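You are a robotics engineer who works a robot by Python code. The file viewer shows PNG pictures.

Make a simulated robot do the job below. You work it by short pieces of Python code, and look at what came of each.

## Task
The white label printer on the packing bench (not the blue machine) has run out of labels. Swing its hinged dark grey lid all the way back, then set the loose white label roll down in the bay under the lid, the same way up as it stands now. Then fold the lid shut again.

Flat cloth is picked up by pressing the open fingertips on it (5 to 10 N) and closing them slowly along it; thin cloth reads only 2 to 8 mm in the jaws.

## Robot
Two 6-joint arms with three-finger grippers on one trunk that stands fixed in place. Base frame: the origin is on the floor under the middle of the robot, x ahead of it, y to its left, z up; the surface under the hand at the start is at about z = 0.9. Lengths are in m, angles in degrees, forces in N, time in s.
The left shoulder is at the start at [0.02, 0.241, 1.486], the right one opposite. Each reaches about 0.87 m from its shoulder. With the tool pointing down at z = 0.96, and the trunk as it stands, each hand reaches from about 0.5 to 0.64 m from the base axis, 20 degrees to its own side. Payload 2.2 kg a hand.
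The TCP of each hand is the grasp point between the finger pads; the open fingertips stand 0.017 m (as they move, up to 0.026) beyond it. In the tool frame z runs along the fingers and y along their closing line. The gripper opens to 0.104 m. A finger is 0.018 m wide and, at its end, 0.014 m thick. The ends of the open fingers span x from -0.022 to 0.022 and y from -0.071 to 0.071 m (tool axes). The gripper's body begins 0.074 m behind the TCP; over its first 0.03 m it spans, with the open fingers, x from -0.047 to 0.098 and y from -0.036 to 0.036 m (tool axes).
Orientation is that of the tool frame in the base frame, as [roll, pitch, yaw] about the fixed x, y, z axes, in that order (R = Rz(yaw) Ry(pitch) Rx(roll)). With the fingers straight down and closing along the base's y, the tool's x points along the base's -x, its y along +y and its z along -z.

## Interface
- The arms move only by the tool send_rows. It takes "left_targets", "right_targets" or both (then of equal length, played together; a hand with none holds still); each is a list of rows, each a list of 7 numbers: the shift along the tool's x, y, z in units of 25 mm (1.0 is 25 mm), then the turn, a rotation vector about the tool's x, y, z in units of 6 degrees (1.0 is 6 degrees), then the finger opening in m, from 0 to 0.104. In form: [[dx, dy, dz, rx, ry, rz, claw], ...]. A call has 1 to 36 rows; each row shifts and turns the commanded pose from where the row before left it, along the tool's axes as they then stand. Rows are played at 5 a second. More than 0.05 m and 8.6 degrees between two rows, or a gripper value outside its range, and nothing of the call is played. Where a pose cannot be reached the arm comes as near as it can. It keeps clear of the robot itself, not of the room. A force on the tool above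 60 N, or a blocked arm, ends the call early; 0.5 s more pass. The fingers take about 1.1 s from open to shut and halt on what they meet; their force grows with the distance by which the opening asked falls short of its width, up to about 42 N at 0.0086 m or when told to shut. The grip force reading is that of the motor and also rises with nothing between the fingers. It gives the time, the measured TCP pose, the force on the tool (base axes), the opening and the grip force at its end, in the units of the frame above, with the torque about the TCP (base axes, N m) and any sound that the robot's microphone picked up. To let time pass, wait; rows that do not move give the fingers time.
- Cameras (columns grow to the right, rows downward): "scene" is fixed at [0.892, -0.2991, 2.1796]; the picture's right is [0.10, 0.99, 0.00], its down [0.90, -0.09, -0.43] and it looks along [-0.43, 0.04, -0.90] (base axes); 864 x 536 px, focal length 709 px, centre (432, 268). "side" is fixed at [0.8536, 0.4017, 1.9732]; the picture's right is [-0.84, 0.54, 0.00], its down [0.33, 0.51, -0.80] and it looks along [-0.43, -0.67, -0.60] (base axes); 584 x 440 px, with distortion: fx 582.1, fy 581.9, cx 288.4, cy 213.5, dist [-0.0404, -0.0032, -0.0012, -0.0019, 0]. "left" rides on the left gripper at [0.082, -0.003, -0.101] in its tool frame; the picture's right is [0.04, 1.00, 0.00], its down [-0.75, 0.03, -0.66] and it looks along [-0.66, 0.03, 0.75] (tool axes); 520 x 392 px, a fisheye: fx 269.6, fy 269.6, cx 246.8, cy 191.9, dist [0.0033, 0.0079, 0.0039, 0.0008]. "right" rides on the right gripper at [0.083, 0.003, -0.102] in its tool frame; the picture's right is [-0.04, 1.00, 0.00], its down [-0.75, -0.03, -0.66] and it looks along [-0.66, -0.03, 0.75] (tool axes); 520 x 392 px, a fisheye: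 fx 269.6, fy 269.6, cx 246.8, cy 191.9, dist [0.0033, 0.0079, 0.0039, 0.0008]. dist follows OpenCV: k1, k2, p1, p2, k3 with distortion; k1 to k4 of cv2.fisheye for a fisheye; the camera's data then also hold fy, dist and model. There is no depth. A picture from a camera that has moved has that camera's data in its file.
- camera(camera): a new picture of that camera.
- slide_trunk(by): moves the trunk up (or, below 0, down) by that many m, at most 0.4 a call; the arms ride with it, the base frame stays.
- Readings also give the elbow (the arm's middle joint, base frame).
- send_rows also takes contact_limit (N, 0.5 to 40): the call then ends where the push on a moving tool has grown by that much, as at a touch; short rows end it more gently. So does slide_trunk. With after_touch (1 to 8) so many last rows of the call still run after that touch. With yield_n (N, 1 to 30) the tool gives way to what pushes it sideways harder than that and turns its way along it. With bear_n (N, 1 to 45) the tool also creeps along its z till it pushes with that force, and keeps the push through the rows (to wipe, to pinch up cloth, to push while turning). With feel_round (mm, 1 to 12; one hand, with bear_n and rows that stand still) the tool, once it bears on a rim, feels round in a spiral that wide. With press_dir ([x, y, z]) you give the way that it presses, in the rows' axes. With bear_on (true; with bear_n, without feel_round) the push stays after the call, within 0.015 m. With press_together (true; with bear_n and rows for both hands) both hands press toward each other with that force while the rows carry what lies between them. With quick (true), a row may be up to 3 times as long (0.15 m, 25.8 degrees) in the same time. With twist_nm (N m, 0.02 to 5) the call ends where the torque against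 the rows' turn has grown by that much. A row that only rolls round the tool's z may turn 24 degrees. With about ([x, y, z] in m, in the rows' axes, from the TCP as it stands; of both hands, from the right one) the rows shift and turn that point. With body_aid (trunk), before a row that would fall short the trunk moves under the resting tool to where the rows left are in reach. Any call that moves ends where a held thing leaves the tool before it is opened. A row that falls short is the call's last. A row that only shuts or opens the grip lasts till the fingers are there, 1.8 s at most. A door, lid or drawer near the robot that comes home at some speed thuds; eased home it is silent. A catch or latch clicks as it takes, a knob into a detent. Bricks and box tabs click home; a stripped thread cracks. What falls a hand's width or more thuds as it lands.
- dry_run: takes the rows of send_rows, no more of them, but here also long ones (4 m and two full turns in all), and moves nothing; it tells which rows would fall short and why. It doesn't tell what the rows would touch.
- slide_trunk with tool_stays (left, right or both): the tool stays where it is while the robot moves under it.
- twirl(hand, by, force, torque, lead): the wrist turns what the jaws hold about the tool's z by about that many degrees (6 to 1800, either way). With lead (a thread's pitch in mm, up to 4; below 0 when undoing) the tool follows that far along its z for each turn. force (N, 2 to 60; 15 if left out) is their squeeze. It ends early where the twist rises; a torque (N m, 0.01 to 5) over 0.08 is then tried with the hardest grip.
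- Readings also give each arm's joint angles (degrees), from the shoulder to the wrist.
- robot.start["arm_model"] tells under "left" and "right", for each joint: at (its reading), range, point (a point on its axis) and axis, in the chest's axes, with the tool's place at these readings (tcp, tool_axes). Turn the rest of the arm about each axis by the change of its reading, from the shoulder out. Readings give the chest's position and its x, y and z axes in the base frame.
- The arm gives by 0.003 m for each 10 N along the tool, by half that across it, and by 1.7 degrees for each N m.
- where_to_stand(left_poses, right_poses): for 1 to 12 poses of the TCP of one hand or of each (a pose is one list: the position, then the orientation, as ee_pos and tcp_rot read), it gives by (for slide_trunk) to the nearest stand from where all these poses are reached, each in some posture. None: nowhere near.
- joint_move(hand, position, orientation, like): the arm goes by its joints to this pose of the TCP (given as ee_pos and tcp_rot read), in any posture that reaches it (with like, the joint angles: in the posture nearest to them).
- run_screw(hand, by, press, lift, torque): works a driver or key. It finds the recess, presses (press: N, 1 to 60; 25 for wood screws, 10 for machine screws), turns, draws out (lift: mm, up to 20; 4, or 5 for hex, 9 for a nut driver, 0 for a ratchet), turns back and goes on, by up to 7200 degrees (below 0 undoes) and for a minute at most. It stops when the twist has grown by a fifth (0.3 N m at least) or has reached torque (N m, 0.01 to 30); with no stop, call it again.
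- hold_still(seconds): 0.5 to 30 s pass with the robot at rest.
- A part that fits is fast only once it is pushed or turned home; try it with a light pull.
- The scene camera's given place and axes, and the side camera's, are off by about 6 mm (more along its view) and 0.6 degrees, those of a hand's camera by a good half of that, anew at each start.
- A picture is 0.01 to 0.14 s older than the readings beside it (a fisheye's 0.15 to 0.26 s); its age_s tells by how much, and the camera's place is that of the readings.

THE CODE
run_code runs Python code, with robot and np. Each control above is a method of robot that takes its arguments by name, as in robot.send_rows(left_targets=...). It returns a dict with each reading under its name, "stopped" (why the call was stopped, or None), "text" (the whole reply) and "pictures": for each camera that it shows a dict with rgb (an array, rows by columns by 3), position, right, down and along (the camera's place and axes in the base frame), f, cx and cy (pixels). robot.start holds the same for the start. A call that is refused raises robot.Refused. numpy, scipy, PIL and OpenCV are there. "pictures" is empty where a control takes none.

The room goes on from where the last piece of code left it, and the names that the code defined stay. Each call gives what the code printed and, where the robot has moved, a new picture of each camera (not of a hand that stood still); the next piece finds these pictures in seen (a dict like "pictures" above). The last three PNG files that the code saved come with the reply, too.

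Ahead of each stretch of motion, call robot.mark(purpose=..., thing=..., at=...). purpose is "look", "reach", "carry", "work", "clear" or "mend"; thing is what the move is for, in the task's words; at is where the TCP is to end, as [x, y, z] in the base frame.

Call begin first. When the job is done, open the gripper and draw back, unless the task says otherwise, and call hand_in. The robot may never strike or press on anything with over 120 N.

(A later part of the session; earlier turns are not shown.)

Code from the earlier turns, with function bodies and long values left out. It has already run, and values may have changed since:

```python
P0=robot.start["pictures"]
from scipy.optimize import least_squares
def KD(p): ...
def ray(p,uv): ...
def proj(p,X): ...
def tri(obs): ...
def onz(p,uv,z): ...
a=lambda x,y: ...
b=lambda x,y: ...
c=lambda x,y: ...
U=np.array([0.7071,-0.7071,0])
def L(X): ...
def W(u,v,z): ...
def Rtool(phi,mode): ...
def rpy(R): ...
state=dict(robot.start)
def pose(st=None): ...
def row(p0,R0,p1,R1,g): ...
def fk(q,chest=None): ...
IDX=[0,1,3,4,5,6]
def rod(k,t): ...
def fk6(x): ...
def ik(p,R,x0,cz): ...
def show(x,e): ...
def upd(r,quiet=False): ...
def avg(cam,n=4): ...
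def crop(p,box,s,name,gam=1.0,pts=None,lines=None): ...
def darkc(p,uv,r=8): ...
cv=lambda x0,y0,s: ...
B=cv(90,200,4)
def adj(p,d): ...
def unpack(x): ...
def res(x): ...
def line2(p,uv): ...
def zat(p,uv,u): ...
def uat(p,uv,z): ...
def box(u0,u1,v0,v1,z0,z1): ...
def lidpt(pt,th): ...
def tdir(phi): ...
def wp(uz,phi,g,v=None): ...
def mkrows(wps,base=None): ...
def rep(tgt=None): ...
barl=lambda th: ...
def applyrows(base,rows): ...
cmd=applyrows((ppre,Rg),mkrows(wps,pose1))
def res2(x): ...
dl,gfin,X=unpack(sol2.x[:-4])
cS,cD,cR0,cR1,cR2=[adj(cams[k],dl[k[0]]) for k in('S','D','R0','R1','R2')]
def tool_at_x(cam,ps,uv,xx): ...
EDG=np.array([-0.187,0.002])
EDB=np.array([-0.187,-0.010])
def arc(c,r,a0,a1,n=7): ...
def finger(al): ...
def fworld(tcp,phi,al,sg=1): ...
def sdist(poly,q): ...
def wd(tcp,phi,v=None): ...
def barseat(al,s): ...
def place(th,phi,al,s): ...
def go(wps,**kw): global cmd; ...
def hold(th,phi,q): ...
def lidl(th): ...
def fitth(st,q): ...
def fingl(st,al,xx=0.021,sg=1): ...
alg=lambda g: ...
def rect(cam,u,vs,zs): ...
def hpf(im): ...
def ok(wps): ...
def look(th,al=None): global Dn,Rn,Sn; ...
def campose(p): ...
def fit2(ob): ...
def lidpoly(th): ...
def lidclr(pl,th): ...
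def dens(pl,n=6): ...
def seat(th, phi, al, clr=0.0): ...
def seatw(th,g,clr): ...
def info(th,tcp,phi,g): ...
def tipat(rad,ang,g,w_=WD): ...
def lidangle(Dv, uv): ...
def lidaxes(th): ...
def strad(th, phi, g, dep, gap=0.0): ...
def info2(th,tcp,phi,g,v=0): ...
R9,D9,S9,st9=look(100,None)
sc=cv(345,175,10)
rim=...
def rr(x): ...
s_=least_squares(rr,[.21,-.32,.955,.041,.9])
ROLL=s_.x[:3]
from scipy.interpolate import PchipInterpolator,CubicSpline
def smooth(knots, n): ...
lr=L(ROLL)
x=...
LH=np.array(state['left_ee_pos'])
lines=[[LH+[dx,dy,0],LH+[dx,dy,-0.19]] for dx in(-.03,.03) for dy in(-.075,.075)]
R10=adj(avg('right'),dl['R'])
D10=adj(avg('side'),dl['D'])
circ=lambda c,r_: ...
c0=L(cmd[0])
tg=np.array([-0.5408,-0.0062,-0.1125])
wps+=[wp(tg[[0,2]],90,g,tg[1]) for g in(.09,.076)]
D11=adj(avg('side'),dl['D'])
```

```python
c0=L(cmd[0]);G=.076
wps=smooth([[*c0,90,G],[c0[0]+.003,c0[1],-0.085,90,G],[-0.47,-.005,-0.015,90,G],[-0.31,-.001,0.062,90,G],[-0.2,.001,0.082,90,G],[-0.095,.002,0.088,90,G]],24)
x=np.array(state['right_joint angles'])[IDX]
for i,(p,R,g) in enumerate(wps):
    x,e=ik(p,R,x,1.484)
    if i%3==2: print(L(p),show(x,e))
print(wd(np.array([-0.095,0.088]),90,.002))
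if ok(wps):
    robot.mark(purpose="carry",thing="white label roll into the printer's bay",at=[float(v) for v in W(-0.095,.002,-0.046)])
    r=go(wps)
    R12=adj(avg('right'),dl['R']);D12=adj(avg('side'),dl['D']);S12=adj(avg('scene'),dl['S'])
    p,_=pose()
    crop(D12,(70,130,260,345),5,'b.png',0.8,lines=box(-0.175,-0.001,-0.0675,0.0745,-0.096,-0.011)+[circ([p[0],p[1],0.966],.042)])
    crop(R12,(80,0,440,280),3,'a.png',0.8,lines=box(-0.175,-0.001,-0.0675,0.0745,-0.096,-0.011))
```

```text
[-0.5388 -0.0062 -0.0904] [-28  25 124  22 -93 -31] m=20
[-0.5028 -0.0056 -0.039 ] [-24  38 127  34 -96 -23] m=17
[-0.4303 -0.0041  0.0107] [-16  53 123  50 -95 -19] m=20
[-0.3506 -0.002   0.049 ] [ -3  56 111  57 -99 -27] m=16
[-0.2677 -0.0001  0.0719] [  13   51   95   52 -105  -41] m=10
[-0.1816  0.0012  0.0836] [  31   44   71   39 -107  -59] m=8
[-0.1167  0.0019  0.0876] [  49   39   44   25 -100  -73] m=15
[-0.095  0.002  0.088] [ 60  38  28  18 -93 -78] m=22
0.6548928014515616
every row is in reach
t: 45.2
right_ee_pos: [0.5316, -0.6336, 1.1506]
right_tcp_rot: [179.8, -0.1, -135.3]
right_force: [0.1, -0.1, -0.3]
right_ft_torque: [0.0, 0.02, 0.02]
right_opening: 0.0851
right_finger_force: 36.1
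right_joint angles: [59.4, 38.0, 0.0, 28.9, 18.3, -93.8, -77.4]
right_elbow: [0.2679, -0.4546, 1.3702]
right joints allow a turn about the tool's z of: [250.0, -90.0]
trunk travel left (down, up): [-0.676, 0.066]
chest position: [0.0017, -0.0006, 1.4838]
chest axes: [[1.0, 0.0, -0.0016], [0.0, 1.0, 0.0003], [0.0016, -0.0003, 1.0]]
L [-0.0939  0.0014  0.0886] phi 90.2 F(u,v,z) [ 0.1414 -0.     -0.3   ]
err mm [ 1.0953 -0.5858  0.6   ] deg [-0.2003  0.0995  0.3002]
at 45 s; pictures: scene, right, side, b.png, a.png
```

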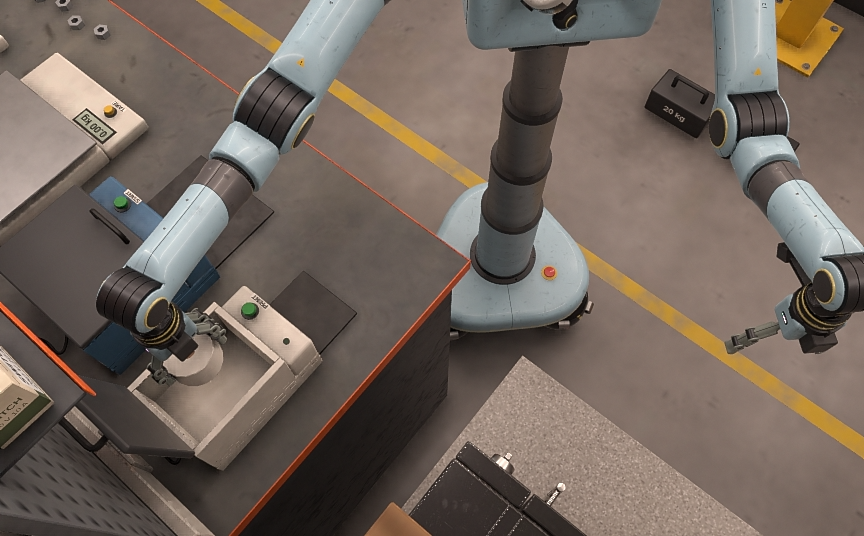

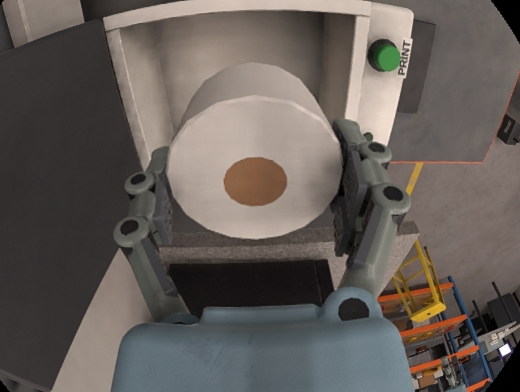

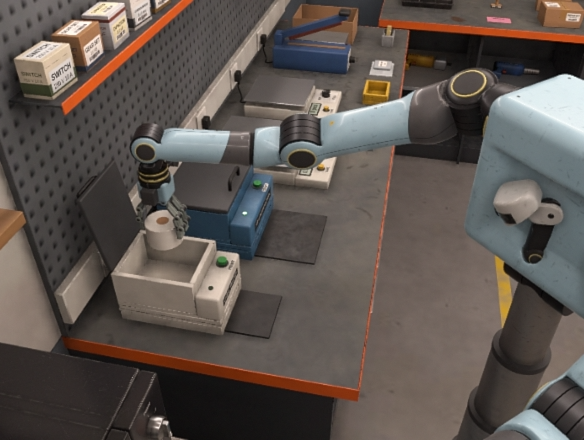

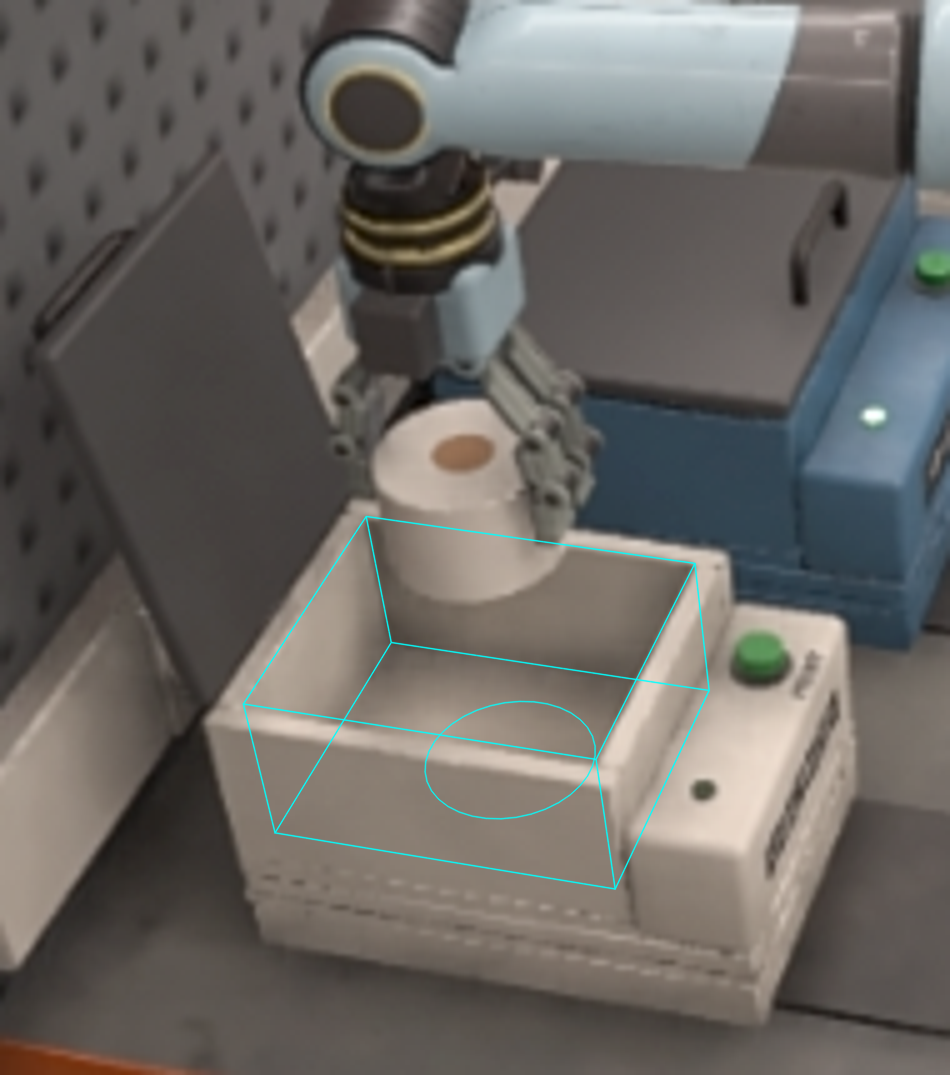

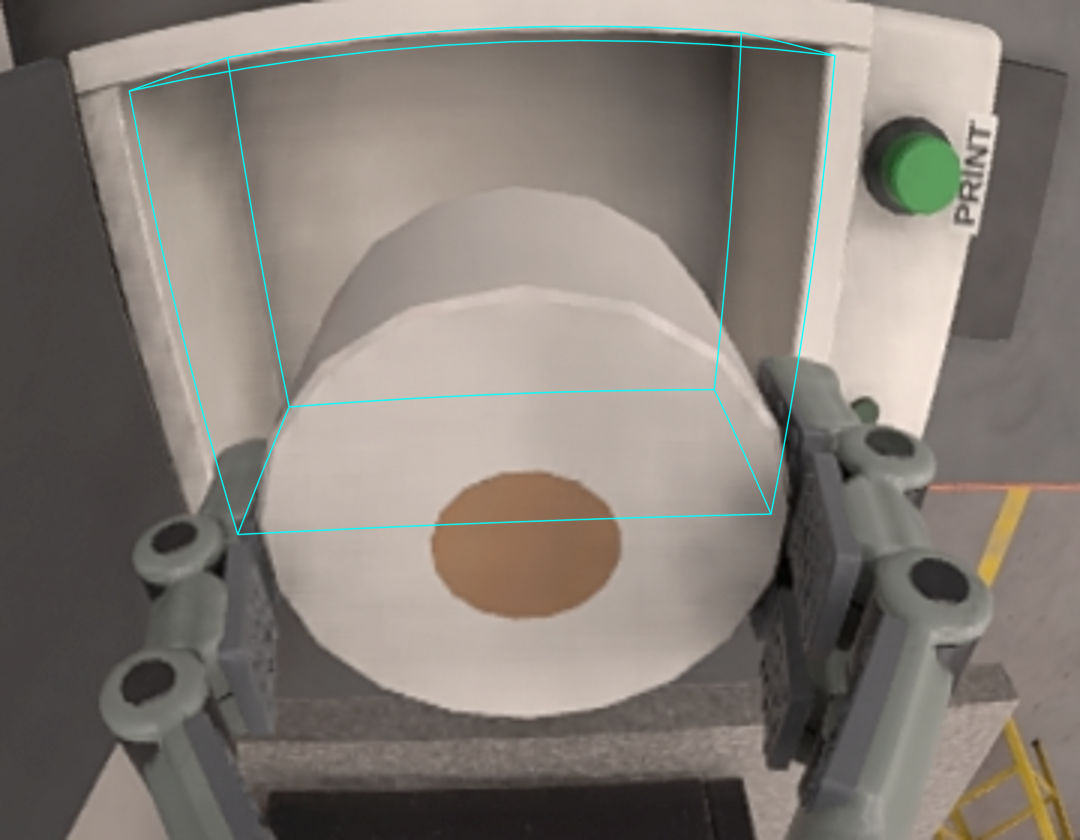

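```python
r=robot.slide_trunk(by=-0.123,contact_limit=5);upd(r);rep()
R13=adj(avg('right'),dl['R']);S13=adj(avg('scene'),dl['S'])
crop(S13,(100,280,330,480),5,'b.png',0.8)
```

```text
t: 53.4
right_ee_pos: [0.5322, -0.633, 1.0279]
right_tcp_rot: [179.8, -0.1, -135.3]
right_force: [-0.9, -0.2, -1.2]
right_ft_torque: [0.02, -0.03, -0.01]
right_opening: 0.0851
right_finger_force: 35.9
right_joint angles: [58.8, 38.1, 0.0, 30.1, 18.9, -94.0, -77.1]
right_elbow: [0.2686, -0.453, 1.2488]
trunk travel left (down, up): [-0.553, 0.189]
chest position: [0.0026, -0.0007, 1.3627]
chest axes: [[1.0, 0.0, -0.0099], [0.0, 1.0, 0.0003], [0.0099, -0.0003, 1.0]]
L [-0.0939  0.0023 -0.0341] phi 90.2 F(u,v,z) [-0.495  -0.7778 -1.2   ]
at 53 s; pictures: scene, right, left, side, b.png
```

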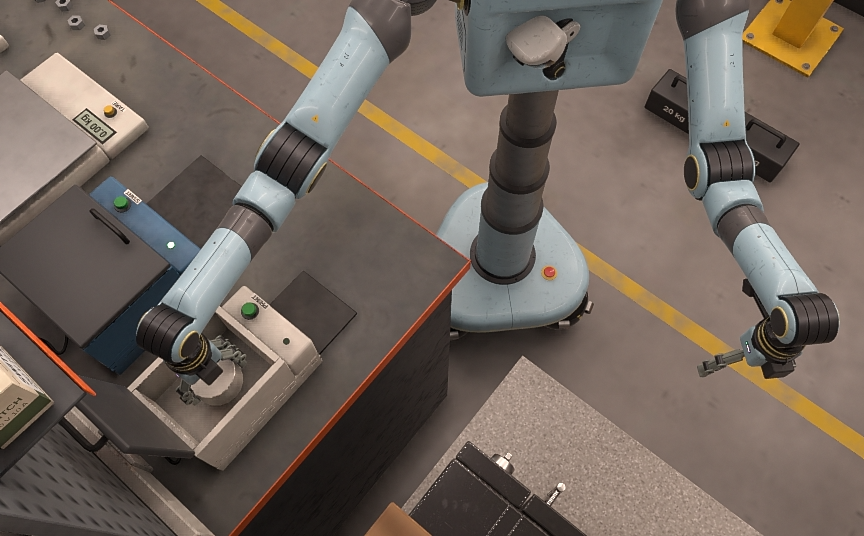

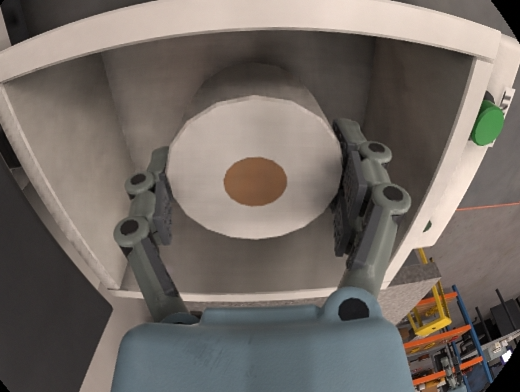

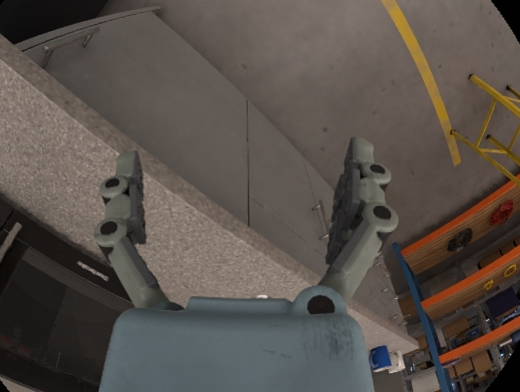

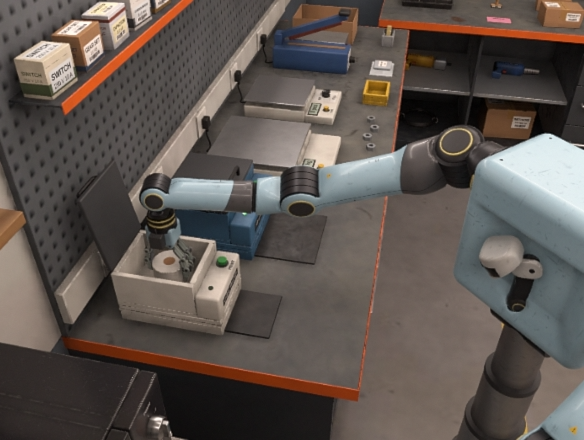

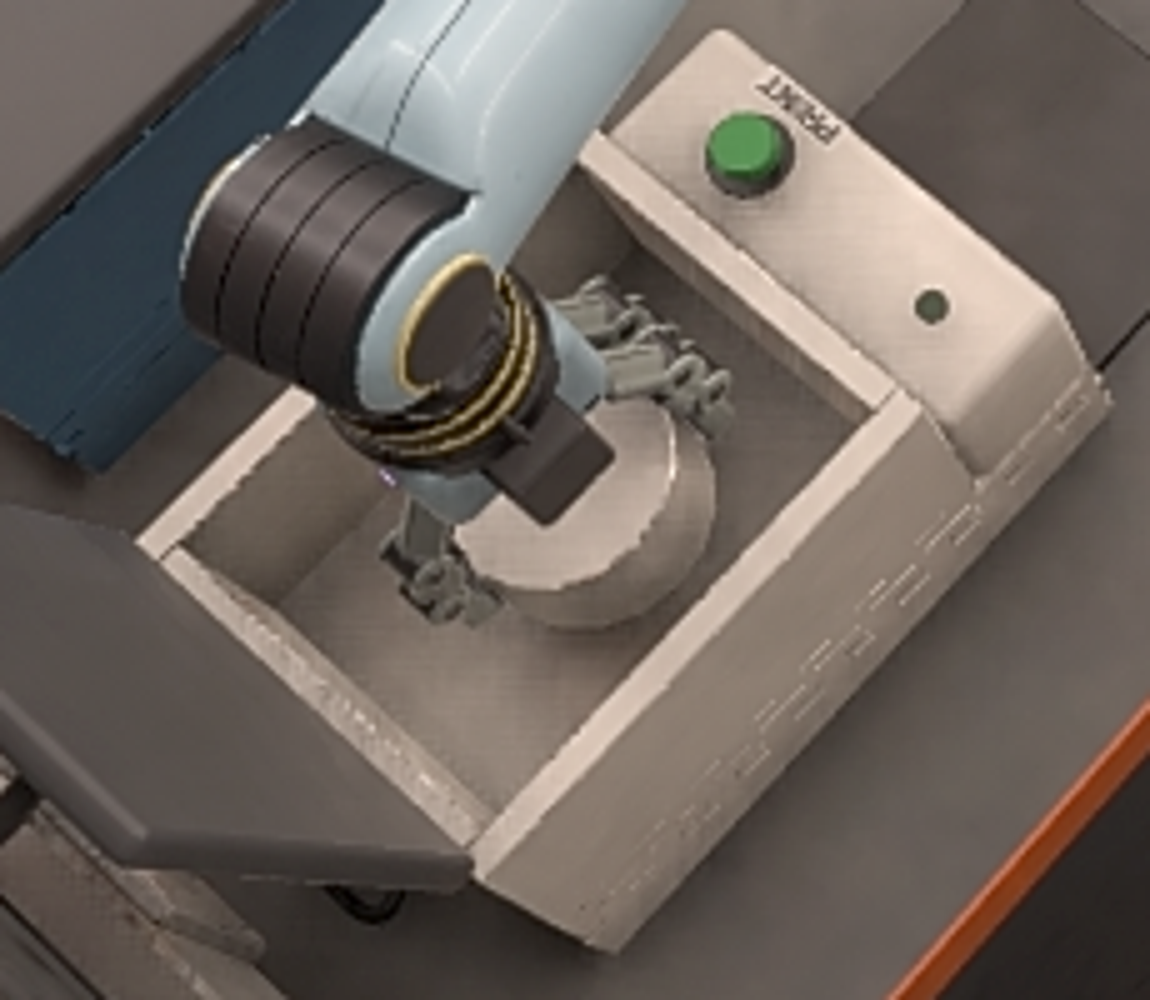

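```python
cmd=(cmd[0]+[0,0,-0.123],cmd[1]);c0=L(cmd[0])
wps=[wp([c0[0],c0[2]-d],90,G,c0[1]) for d in np.r_[0.003,0.006,np.arange(0.008,0.0261,0.002)]]
if ok(wps): r=go(wps,contact_limit=3)
```

```text
every row is in reach
t: 55.8
right_ee_pos: [0.531, -0.6333, 1.0104]
right_tcp_rot: [179.9, -0.1, -135.3]
right_force: [0.3, -0.2, -0.8]
right_ft_torque: [-0.01, -0.05, -0.01]
right_opening: 0.0851
right_finger_force: 36.3
right_joint angles: [59.5, 37.5, 0.0, 26.0, 18.2, -90.5, -77.9]
right_elbow: [0.2718, -0.4474, 1.2501]
right joints allow a turn about the tool's z of: [250.0, -90.0]
trunk travel left (down, up): [-0.556, 0.186]
chest position: [0.0024, -0.0006, 1.3627]
chest axes: [[1.0, 0.0, -0.0097], [0.0, 1.0, 0.0002], [0.0097, -0.0002, 1.0]]
stopped in row 10 (right hand): the force on the tool changed by as much as was asked; the commanded pose now lies on the row's line, as far along as the tool got
L [-0.0945  0.0012 -0.0516] phi 90.1 F(u,v,z) [ 0.3535  0.0707 -0.8   ]
err mm [ 0.4571 -0.7979  9.4   ] deg [-0.1003  0.0997  0.3001]
at 56 s; pictures: scene, right, side
```

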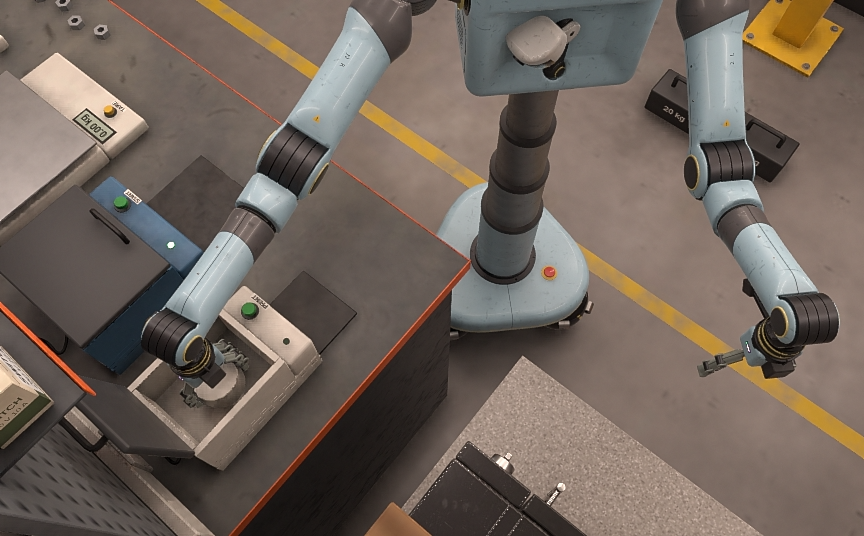

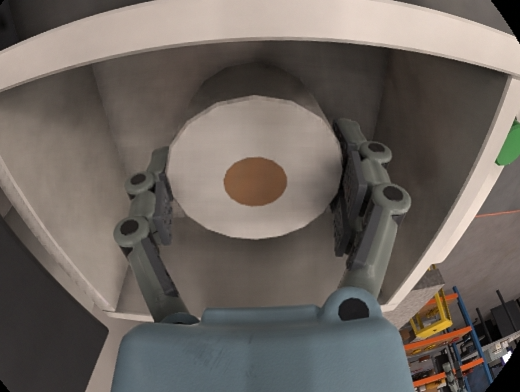

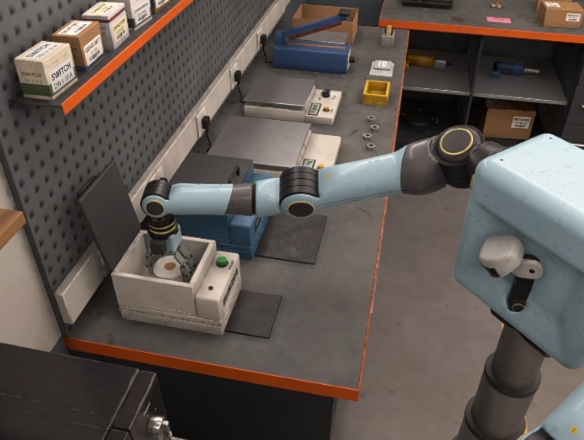

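```python
cmd=(W(-0.095,0.002,-0.052),Rtool(90,'ydown'))
SH=np.array(state['chest position'])+[0.0195,-0.241,0.0003];SL=L(SH)
VC=0.068;PH=51.5;GC=0.052
ts=strad(100,PH,GC,.009,.003);info2(100,ts,PH,GC,VC)
c0=L(cmd[0])
rel=[wp(c0[[0,2]],90,.096,c0[1])]
up=smooth([[*c0,90,.096],[c0[0],c0[1],-0.01,90,.096],[c0[0],c0[1],0.03,90,.096],[-0.07,0.03,0.12,70,.07],[-0.025,0.06,0.187,55,GC],[0.005,VC,0.203,PH,GC],[ts[0]-.002,VC,0.199,PH,GC],[ts[0],VC,ts[1]+.008,PH,GC]],20)
x=np.array(state['right_joint angles'])[IDX]
for p,R,g in up:
    x,e=ik(p,R,x,1.363);l=L(p);ph=np.degrees(np.arctan2(-R[2,2],R[:,2]@U));print(show(x,e),end=' ');info2(100,l[[0,2]],ph,g,l[1])
ok(rel+up+[wp(ts,PH,GC,VC)])
```

```text
th 100.0 g 0.052 tcp [0.0363 0.1795] phi 51.5 wd 0.6546 lo 3.0 up 7.8 bar 9.4 wall 31
[ 61  37  23  17 -89 -79] m=21 th 100.0 g 0.096 tcp [-0.095  -0.0497] phi 90.0 wd 0.6568 lo 123.0 up 44.6 bar 196.3 wall 140
[ 60  37  25  18 -91 -78] m=23 th 100.0 g 0.096 tcp [-0.095  -0.0429] phi 90.0 wd 0.6554 lo 124.2 up 44.4 bar 191.8 wall 140
[ 60  38  28  18 -93 -78] m=22 th 100.0 g 0.096 tcp [-0.095  -0.0315] phi 90.0 wd 0.6532 lo 126.2 up 39.1 bar 184.5 wall 140
[ 60  38  31  18 -96 -77] m=19 th 100.0 g 0.096 tcp [-0.095  -0.0155] phi 90.0 wd 0.6504 lo 128.9 up 36.4 bar 174.9 wall 140
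[ 60  39  34  18 -99 -77] m=16 th 100.0 g 0.096 tcp [-0.095   0.0051] phi 90.0 wd 0.6474 lo 132.5 up 36.9 bar 160.1 wall 140
[  61   39   36   18 -102  -77] m=13 th 100.0 g 0.096 tcp [-0.095   0.0278] phi 90.0 wd 0.6449 lo 136.5 up 39.5 bar 145.5 wall 140
[  61   40   40   18 -105  -76] m=10 th 100.0 g 0.094 tcp [-0.0933  0.0498] phi 88.4 wd 0.6391 lo 140.5 up 42.8 bar 132.8 wall 140
[  59   40   47   19 -105  -74] m=10 th 100.0 g 0.088 tcp [-0.0883  0.0714] phi 83.7 wd 0.6269 lo 144.5 up 45.1 bar 122.4 wall 138
[  57   40   54   19 -105  -71] m=10 th 100.0 g 0.080 tcp [-0.0811  0.0925] phi 77.6 wd 0.6131 lo 137.7 up 46.2 bar 113.6 wall 135
[  56   40   59   17 -103  -70] m=12 th 100.0 g 0.072 tcp [-0.073   0.1127] phi 71.8 wd 0.6022 lo 124.0 up 46.0 bar 103.3 wall 130
[  57   39   61   15 -101  -70] m=14 th 100.0 g 0.066 tcp [-0.0646  0.1321] phi 67.3 wd 0.5971 lo 112.0 up 44.5 bar 95.2 wall 125
[ 58  38  62  12 -99 -70] m=16 th 100.0 g 0.060 tcp [-0.0542  0.1516] phi 62.9 wd 0.5954 lo 98.1 up 41.0 bar 84.4 wall 118
[ 60  37  61   9 -96 -70] m=19 th 100.0 g 0.055 tcp [-0.0417  0.1697] phi 58.9 wd 0.5974 lo 83.9 up 34.2 bar 73.2 wall 108
[ 63  36  59   6 -92 -71] m=23 th 100.0 g 0.052 tcp [-0.0274  0.185 ] phi 55.4 wd 0.6034 lo 69.2 up 24.0 bar 63.2 wall 95
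[ 67  35  54   3 -88 -72] m=27 th 100.0 g 0.052 tcp [-0.0095  0.1984] phi 52.5 wd 0.6144 lo 52.0 up 12.2 bar 54.3 wall 77
[ 72  34  45   0 -82 -74] m=33 th 100.0 g 0.052 tcp [0.01   0.2029] phi 51.5 wd 0.6312 lo 33.0 up 9.5 bar 43.7 wall 57
[ 79  33  32  -3 -75 -75] m=30 th 100.0 g 0.052 tcp [0.0286 0.201 ] phi 51.5 wd 0.6490 lo 14.3 up 13.9 bar 32.2 wall 39
[ 82  32  26  -5 -72 -76] m=24 th 100.0 g 0.052 tcp [0.035  0.1977] phi 51.5 wd 0.6548 lo 7.5 up 17.1 bar 26.6 wall 32
[ 81  32  25  -5 -71 -75] m=23 th 100.0 g 0.052 tcp [0.0362 0.1903] phi 51.5 wd 0.6554 lo 5.0 up 13.9 bar 19.3 wall 31
[ 81  32  25  -4 -70 -75] m=23 th 100.0 g 0.052 tcp [0.0363 0.1875] phi 51.5 wd 0.6552 lo 4.4 up 12.4 bar 16.7 wall 31
every row is in reach
at 56 s; pictures: scene, side
```

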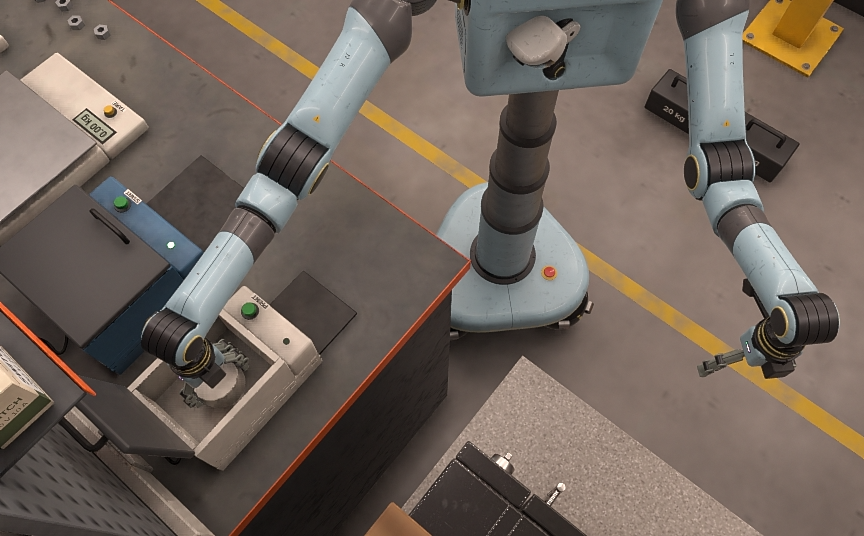

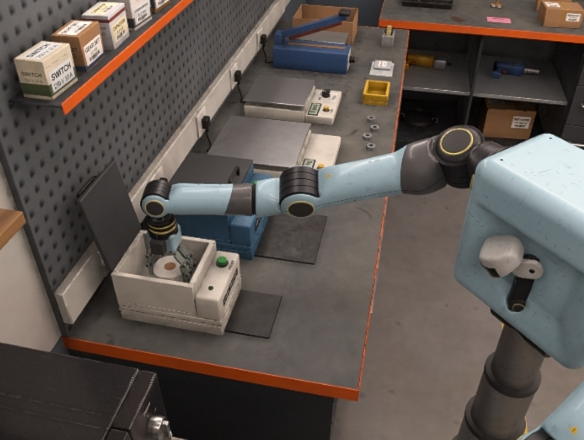

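```python
robot.mark(purpose="clear",thing="white label roll in the bay",at=[float(v) for v in W(-0.095,.002,0.03)])
r=go(rel)
if state['right_opening']>0.093 and not r['stopped']:
    robot.mark(purpose="reach",thing="top edge of the printer's open lid",at=[float(v) for v in W(ts[0],VC,ts[1])])
    r=go(up)
    R14,D14,S14,st14=look(100,None)
    crop(R14,(130,0,520,300),3,'a.png',0.55,lines=lidl(100))
    crop(S14,(60,280,330,480),4,'c.png',0.8,lines=[circ(W(-0.0945,0.0,-0.048),.0418)])
```

```text
t: 56.5
right_ee_pos: [0.5308, -0.6337, 1.0102]
right_tcp_rot: [179.8, -0.1, -135.3]
right_force: [0.1, -0.6, -0.7]
right_mean force: [0.19, -0.17, -0.4]
right_ft_torque: [0.02, 0.05, 0.02]
right_opening: 0.0962
right_finger_force: 0.1
right_joint angles: [59.8, 37.5, 0.0, 25.4, 18.1, -90.3, -78.1]
right_elbow: [0.2734, -0.4487, 1.2541]
right joints allow a turn about the tool's z of: [250.0, -90.0]
trunk travel left (down, up): [-0.556, 0.186]
chest position: [0.0024, -0.0006, 1.3627]
chest axes: [[1.0, 0.0, -0.0097], [0.0, 1.0, 0.0002], [0.0097, -0.0002, 1.0]]
L [-0.0944  0.0008 -0.0518] phi 90.2 F(u,v,z) [ 0.495  -0.3535 -0.7   ]
err mm [ 0.5985 -1.2221  0.2   ] deg [-0.2003  0.0995  0.3002]
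t: 61.0
right_ee_pos: [0.6703, -0.6798, 1.25]
right_tcp_rot: [-141.6, -0.1, -135.5]
right_force: [0.1, -0.8, 0.1]
right_ft_torque: [-0.01, -0.05, -0.01]
right_opening: 0.0516
right_finger_force: 0.0
right_joint angles: [80.3, 32.6, 0.0, 27.8, -4.1, -71.9, -75.0]
right_elbow: [0.312, -0.4265, 1.343]
right joints allow a turn about the tool's z of: [240.0, -90.0]
trunk travel left (down, up): [-0.556, 0.186]
chest position: [0.0024, -0.0005, 1.3627]
chest axes: [[1.0, 0.0, -0.0097], [0.0, 1.0, 0.0002], [0.0097, -0.0002, 1.0]]
L [0.0368 0.0668 0.188 ] phi 51.6 F(u,v,z) [ 0.6364 -0.495   0.1   ]
err mm [ 0.5451 -1.1777  0.531 ] deg [-0.1004  0.3892  0.3294]
at 61 s; pictures: scene, right, side, b.png, a.png, c.png
```

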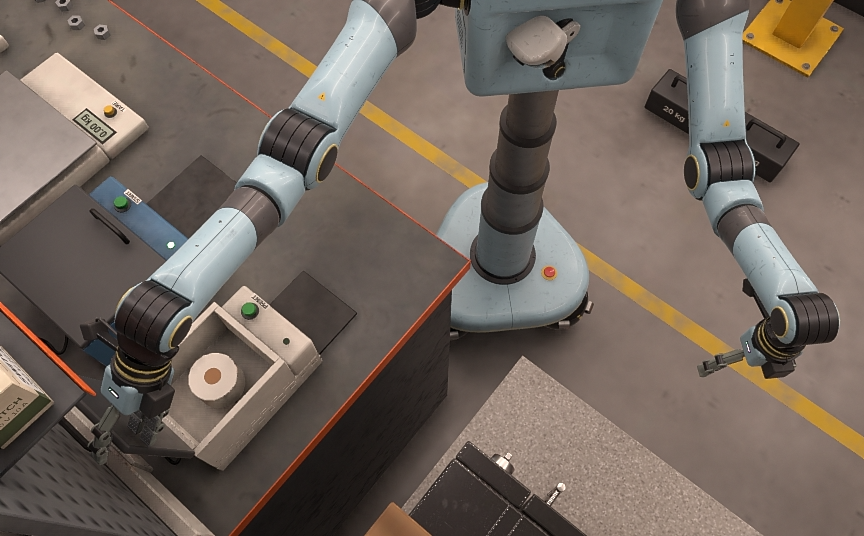

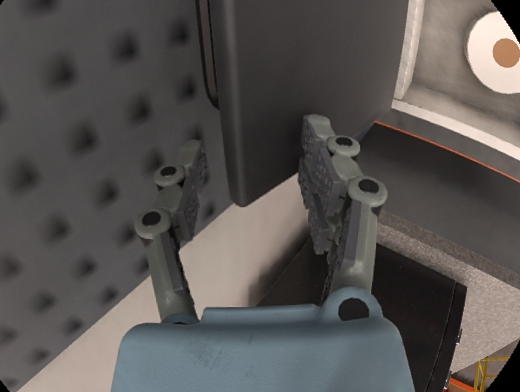

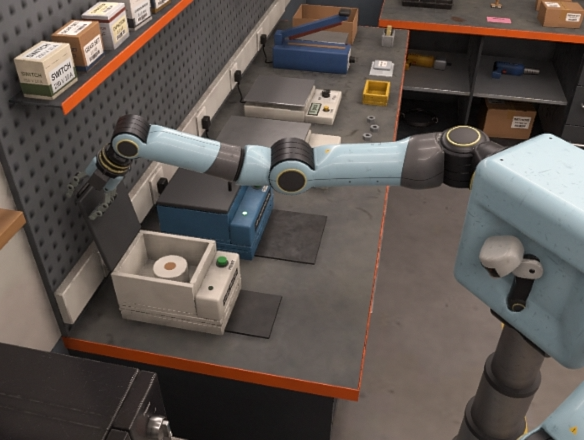

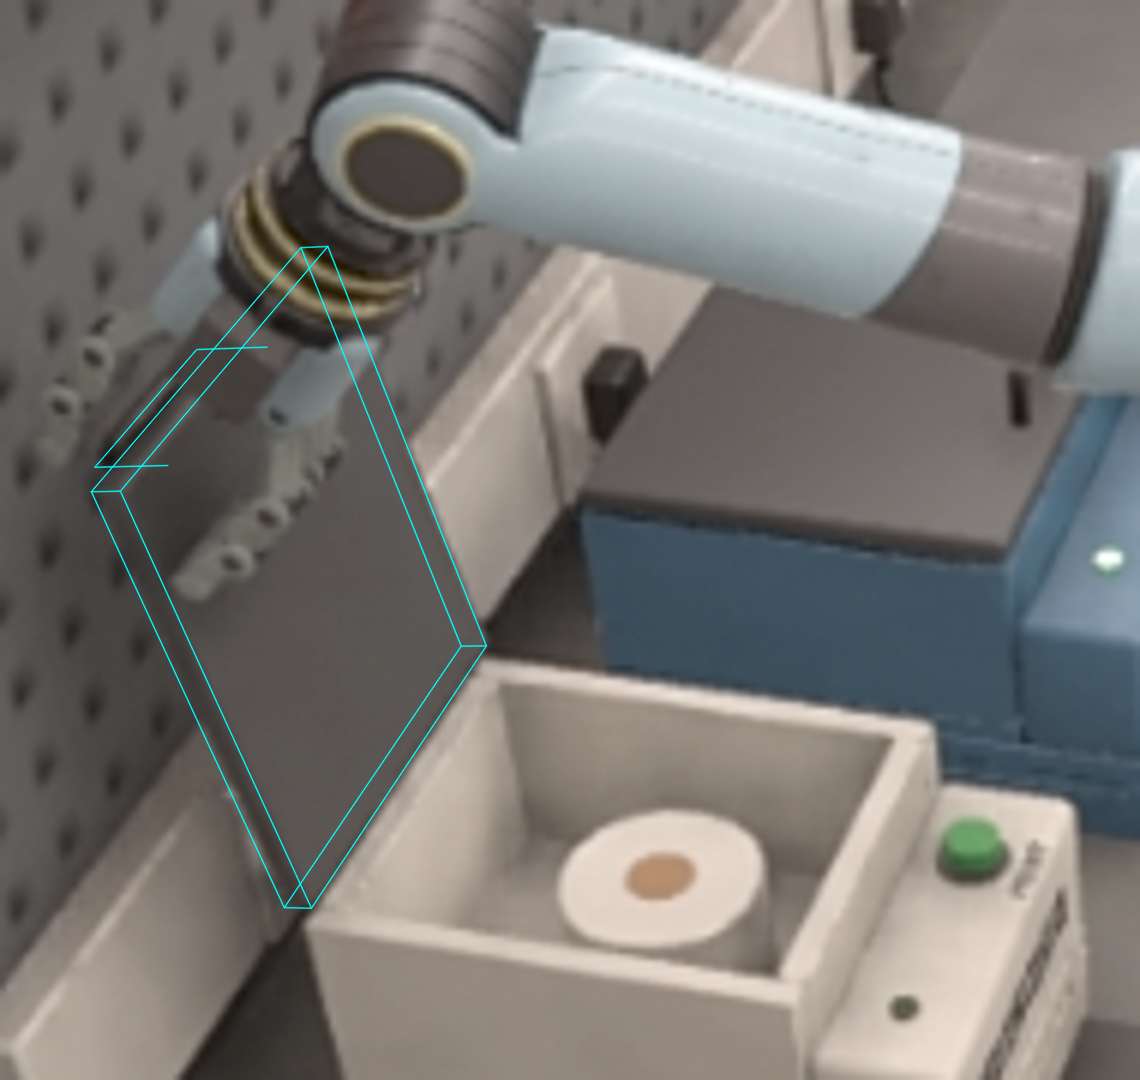

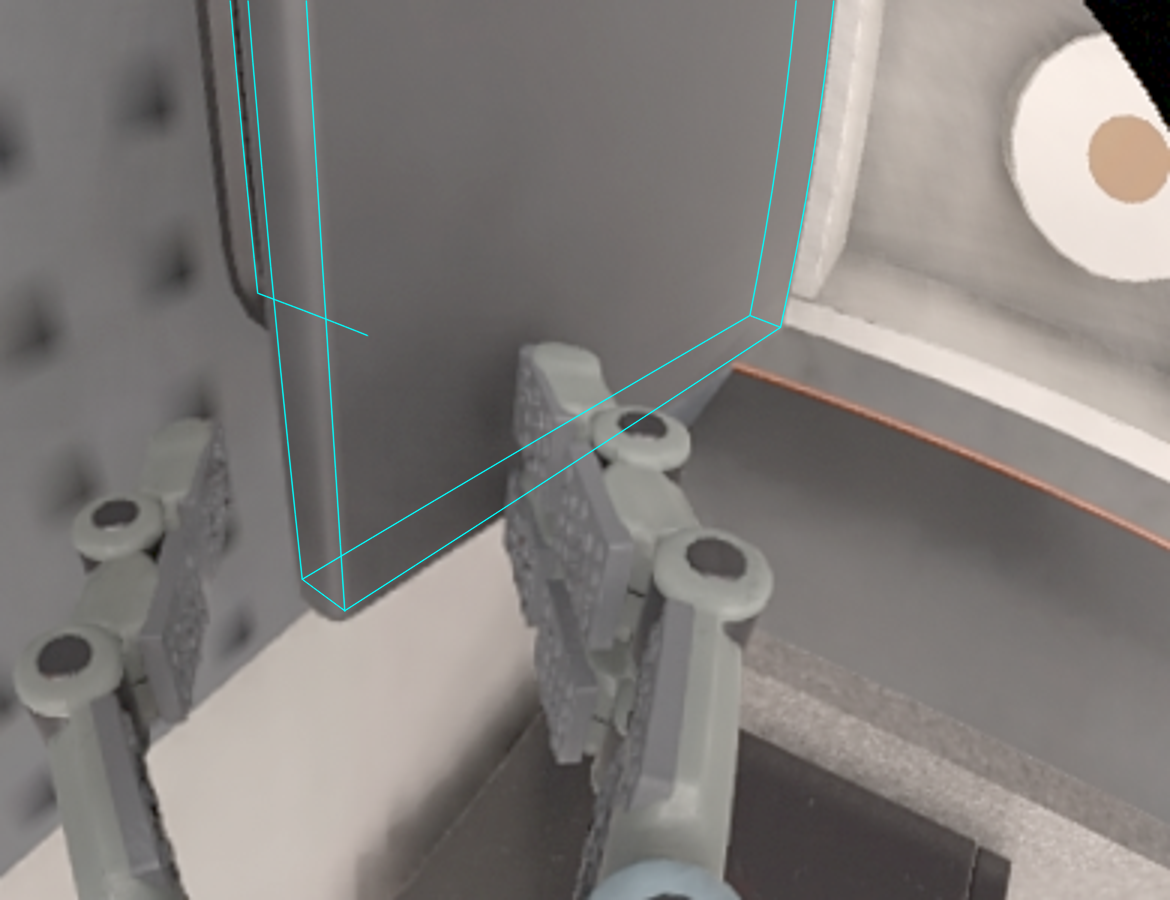

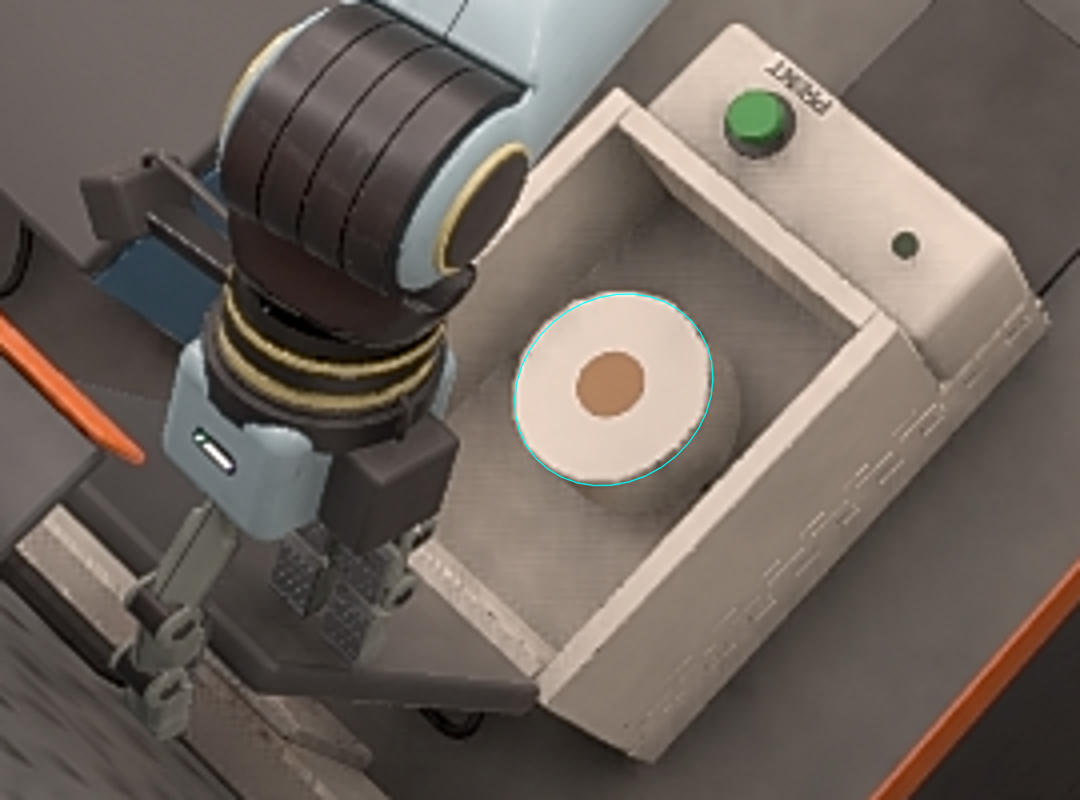

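```python
def onpair(th,phi,g,dP):
    a_,n_=lidaxes(th);lo=fworld(np.zeros(2),phi,alg(g));t0=lidpt(EDB,th)-dP*a_-lo[0]
    for k in np.arange(0.04,-0.001,-0.0002):
        if lidclr(lo+t0-k*n_,th)<0.0001: break
    return t0-k*n_
def closing(th,gap=0.006):
    phi=np.interp(th,[10,50,85,100],[58,52,55,PH])
    for g in np.arange(0.026,0.1,0.002):
        dP=max(np.interp(th,[90,100],[.012,.0095])+g*np.sin(np.radians(th-phi)),np.interp(th,[10,50],[.011,.016]))
        t_=onpair(th,phi,g,dP);upf=fworld(t_,phi,alg(g),-1)
        if lidclr(upf,th)>gap and (upf[0]-lidpt(EDG,th))@lidaxes(th)[1]>0: break
    return t_,phi,g
wps=[wp(ts,PH,GC,VC)]
for th in [97.5,95,92,88.5,85,81,77,73,68.5,64,59,54,49,44,39,34,29,24.5,20.5,17,14,12,11]:
    t_,ph,g=closing(th,np.interp(th,[15,60],[.012,.006]));info2(th,t_,ph,g,VC);wps.append(wp(t_,ph,g,VC))
ok(wps)
```

```text
th 97.5 g 0.040 tcp [0.0294 0.1858] phi 52.1 wd 0.6501 lo -0.0 up 6.6 bar 10.6 wall 42
th 95.0 g 0.036 tcp [0.0214 0.1887] phi 52.7 wd 0.6445 lo -0.0 up 6.2 bar 10.6 wall 52
th 92.0 g 0.034 tcp [0.0125 0.1907] phi 53.4 wd 0.6381 lo 0.0 up 7.0 bar 9.5 wall 62
th 88.5 g 0.030 tcp [0.0011 0.1931] phi 54.2 wd 0.6298 lo 0.0 up 6.6 bar 9.8 wall 75
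th 85.0 g 0.028 tcp [-0.0099  0.1946] phi 55.0 wd 0.6219 lo -0.0 up 7.4 bar 9.6 wall 87
th 81.0 g 0.026 tcp [-0.0232  0.1946] phi 54.7 wd 0.6080 lo -0.0 up 7.5 bar 9.6 wall 101
th 77.0 g 0.026 tcp [-0.0357  0.1935] phi 54.3 wd 0.5948 lo -0.0 up 9.1 bar 8.5 wall 113
th 73.0 g 0.026 tcp [-0.0482  0.1915] phi 54.0 wd 0.5815 lo -0.0 up 10.5 bar 7.5 wall 126
th 68.5 g 0.026 tcp [-0.0622  0.1882] phi 53.6 wd 0.5666 lo 0.0 up 12.0 bar 6.4 wall 140
th 64.0 g 0.026 tcp [-0.076   0.1839] phi 53.2 wd 0.5517 lo -0.0 up 13.3 bar 5.5 wall 153
th 59.0 g 0.026 tcp [-0.0905  0.1767] phi 52.8 wd 0.5359 lo 0.0 up 13.6 bar 3.8 wall 168
th 54.0 g 0.026 tcp [-0.1039  0.1676] phi 52.3 wd 0.5212 lo 0.0 up 13.7 bar 2.0 wall 181
th 49.0 g 0.026 tcp [-0.1164  0.1575] phi 52.1 wd 0.5081 lo 0.0 up 13.7 bar 0.0 wall 194
th 44.0 g 0.026 tcp [-0.1278  0.1468] phi 52.9 wd 0.4989 lo 0.0 up 13.4 bar -0.8 wall 205
th 39.0 g 0.026 tcp [-0.1388  0.1345] phi 53.6 wd 0.4904 lo -0.1 up 12.1 bar -0.6 wall 216
th 34.0 g 0.026 tcp [-0.149   0.1205] phi 54.4 wd 0.4828 lo -0.1 up 9.9 bar -0.2 wall 226
th 29.0 g 0.030 tcp [-0.1564  0.1068] phi 55.1 wd 0.4784 lo -0.1 up 11.0 bar -5.1 wall 232
th 24.5 g 0.034 tcp [-0.1615  0.0938] phi 55.8 wd 0.4761 lo -0.1 up 11.9 bar -10.6 wall 236
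th 20.5 g 0.038 tcp [-0.1648  0.0816] phi 56.4 wd 0.4755 lo 0.0 up 12.3 bar -7.7 wall 238
th 17.0 g 0.042 tcp [-0.1667  0.0707] phi 57.0 wd 0.4763 lo 0.0 up 12.6 bar -3.0 wall 238
th 14.0 g 0.046 tcp [-0.1673  0.0611] phi 57.4 wd 0.4780 lo 0.0 up 12.8 bar 1.5 wall 237
th 12.0 g 0.048 tcp [-0.1677  0.0544] phi 57.7 wd 0.4794 lo 0.1 up 12.1 bar 3.9 wall 237
th 11.0 g 0.050 tcp [-0.1674  0.0513] phi 57.9 wd 0.4806 lo 0.0 up 12.4 bar 6.0 wall 235
every row is in reach
at 61 s; pictures: scene, side
```

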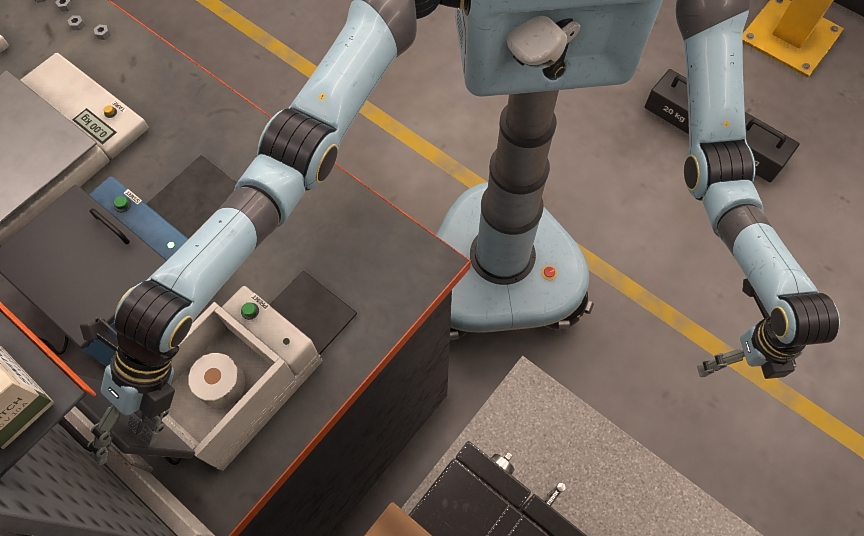

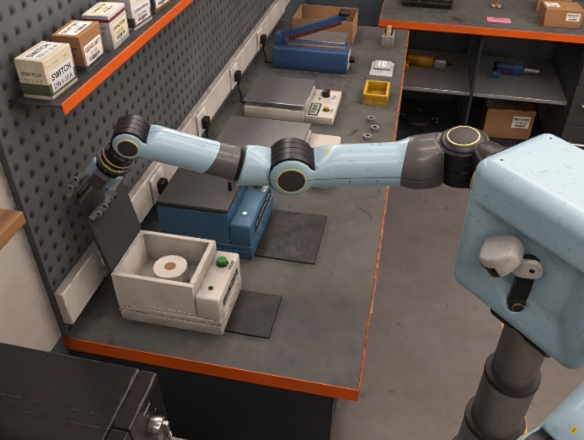

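```python
robot.mark(purpose="work",thing="fold the printer's lid shut",at=[float(v) for v in W(-0.178,VC,0.026)])
wps=[wp(strad(100,PH,.048,.010,.002),PH,.048,VC)]
for th,gap in [(97.5,.008),(95,.007),(92,.006),(88.5,.006),(85,.006),(81,.006),(77,.006),(73,.006),(68.5,.006),(64,.006)]:
    t_,ph,g=closing(th,gap);wps.append(wp(t_,ph,g,VC))
r=go(wps,contact_limit=8)
R15,D15,S15,st15=look(64,None)
```

```text
t: 66.4
right_ee_pos: [0.5906, -0.5993, 1.2465]
right_tcp_rot: [-143.2, -0.1, -135.2]
right_force: [0.1, 0.8, -0.2]
right_ft_torque: [0.03, -0.03, 0.07]
right_opening: 0.0269
right_finger_force: 0.3
right_joint angles: [52.9, 37.6, 0.0, 78.2, 9.5, -100.6, -64.3]
right_elbow: [0.2557, -0.4517, 1.222]
right joints allow a turn about the tool's z of: [230.0, -100.0]
trunk travel left (down, up): [-0.556, 0.186]
chest position: [0.0023, -0.0004, 1.3627]
chest axes: [[1.0, 0.0, -0.0097], [0.0, 1.0, 0.0001], [0.0097, -0.0001, 1.0]]
L [-0.0764  0.0674  0.1845] phi 53.2 F(u,v,z) [-0.495   0.6364 -0.2   ]
err mm [-0.3914 -0.6121  0.6141] deg [-0.0002  0.1999  0.1002]
at 66 s; pictures: scene, right, side, a.png, b.png, c.png
```

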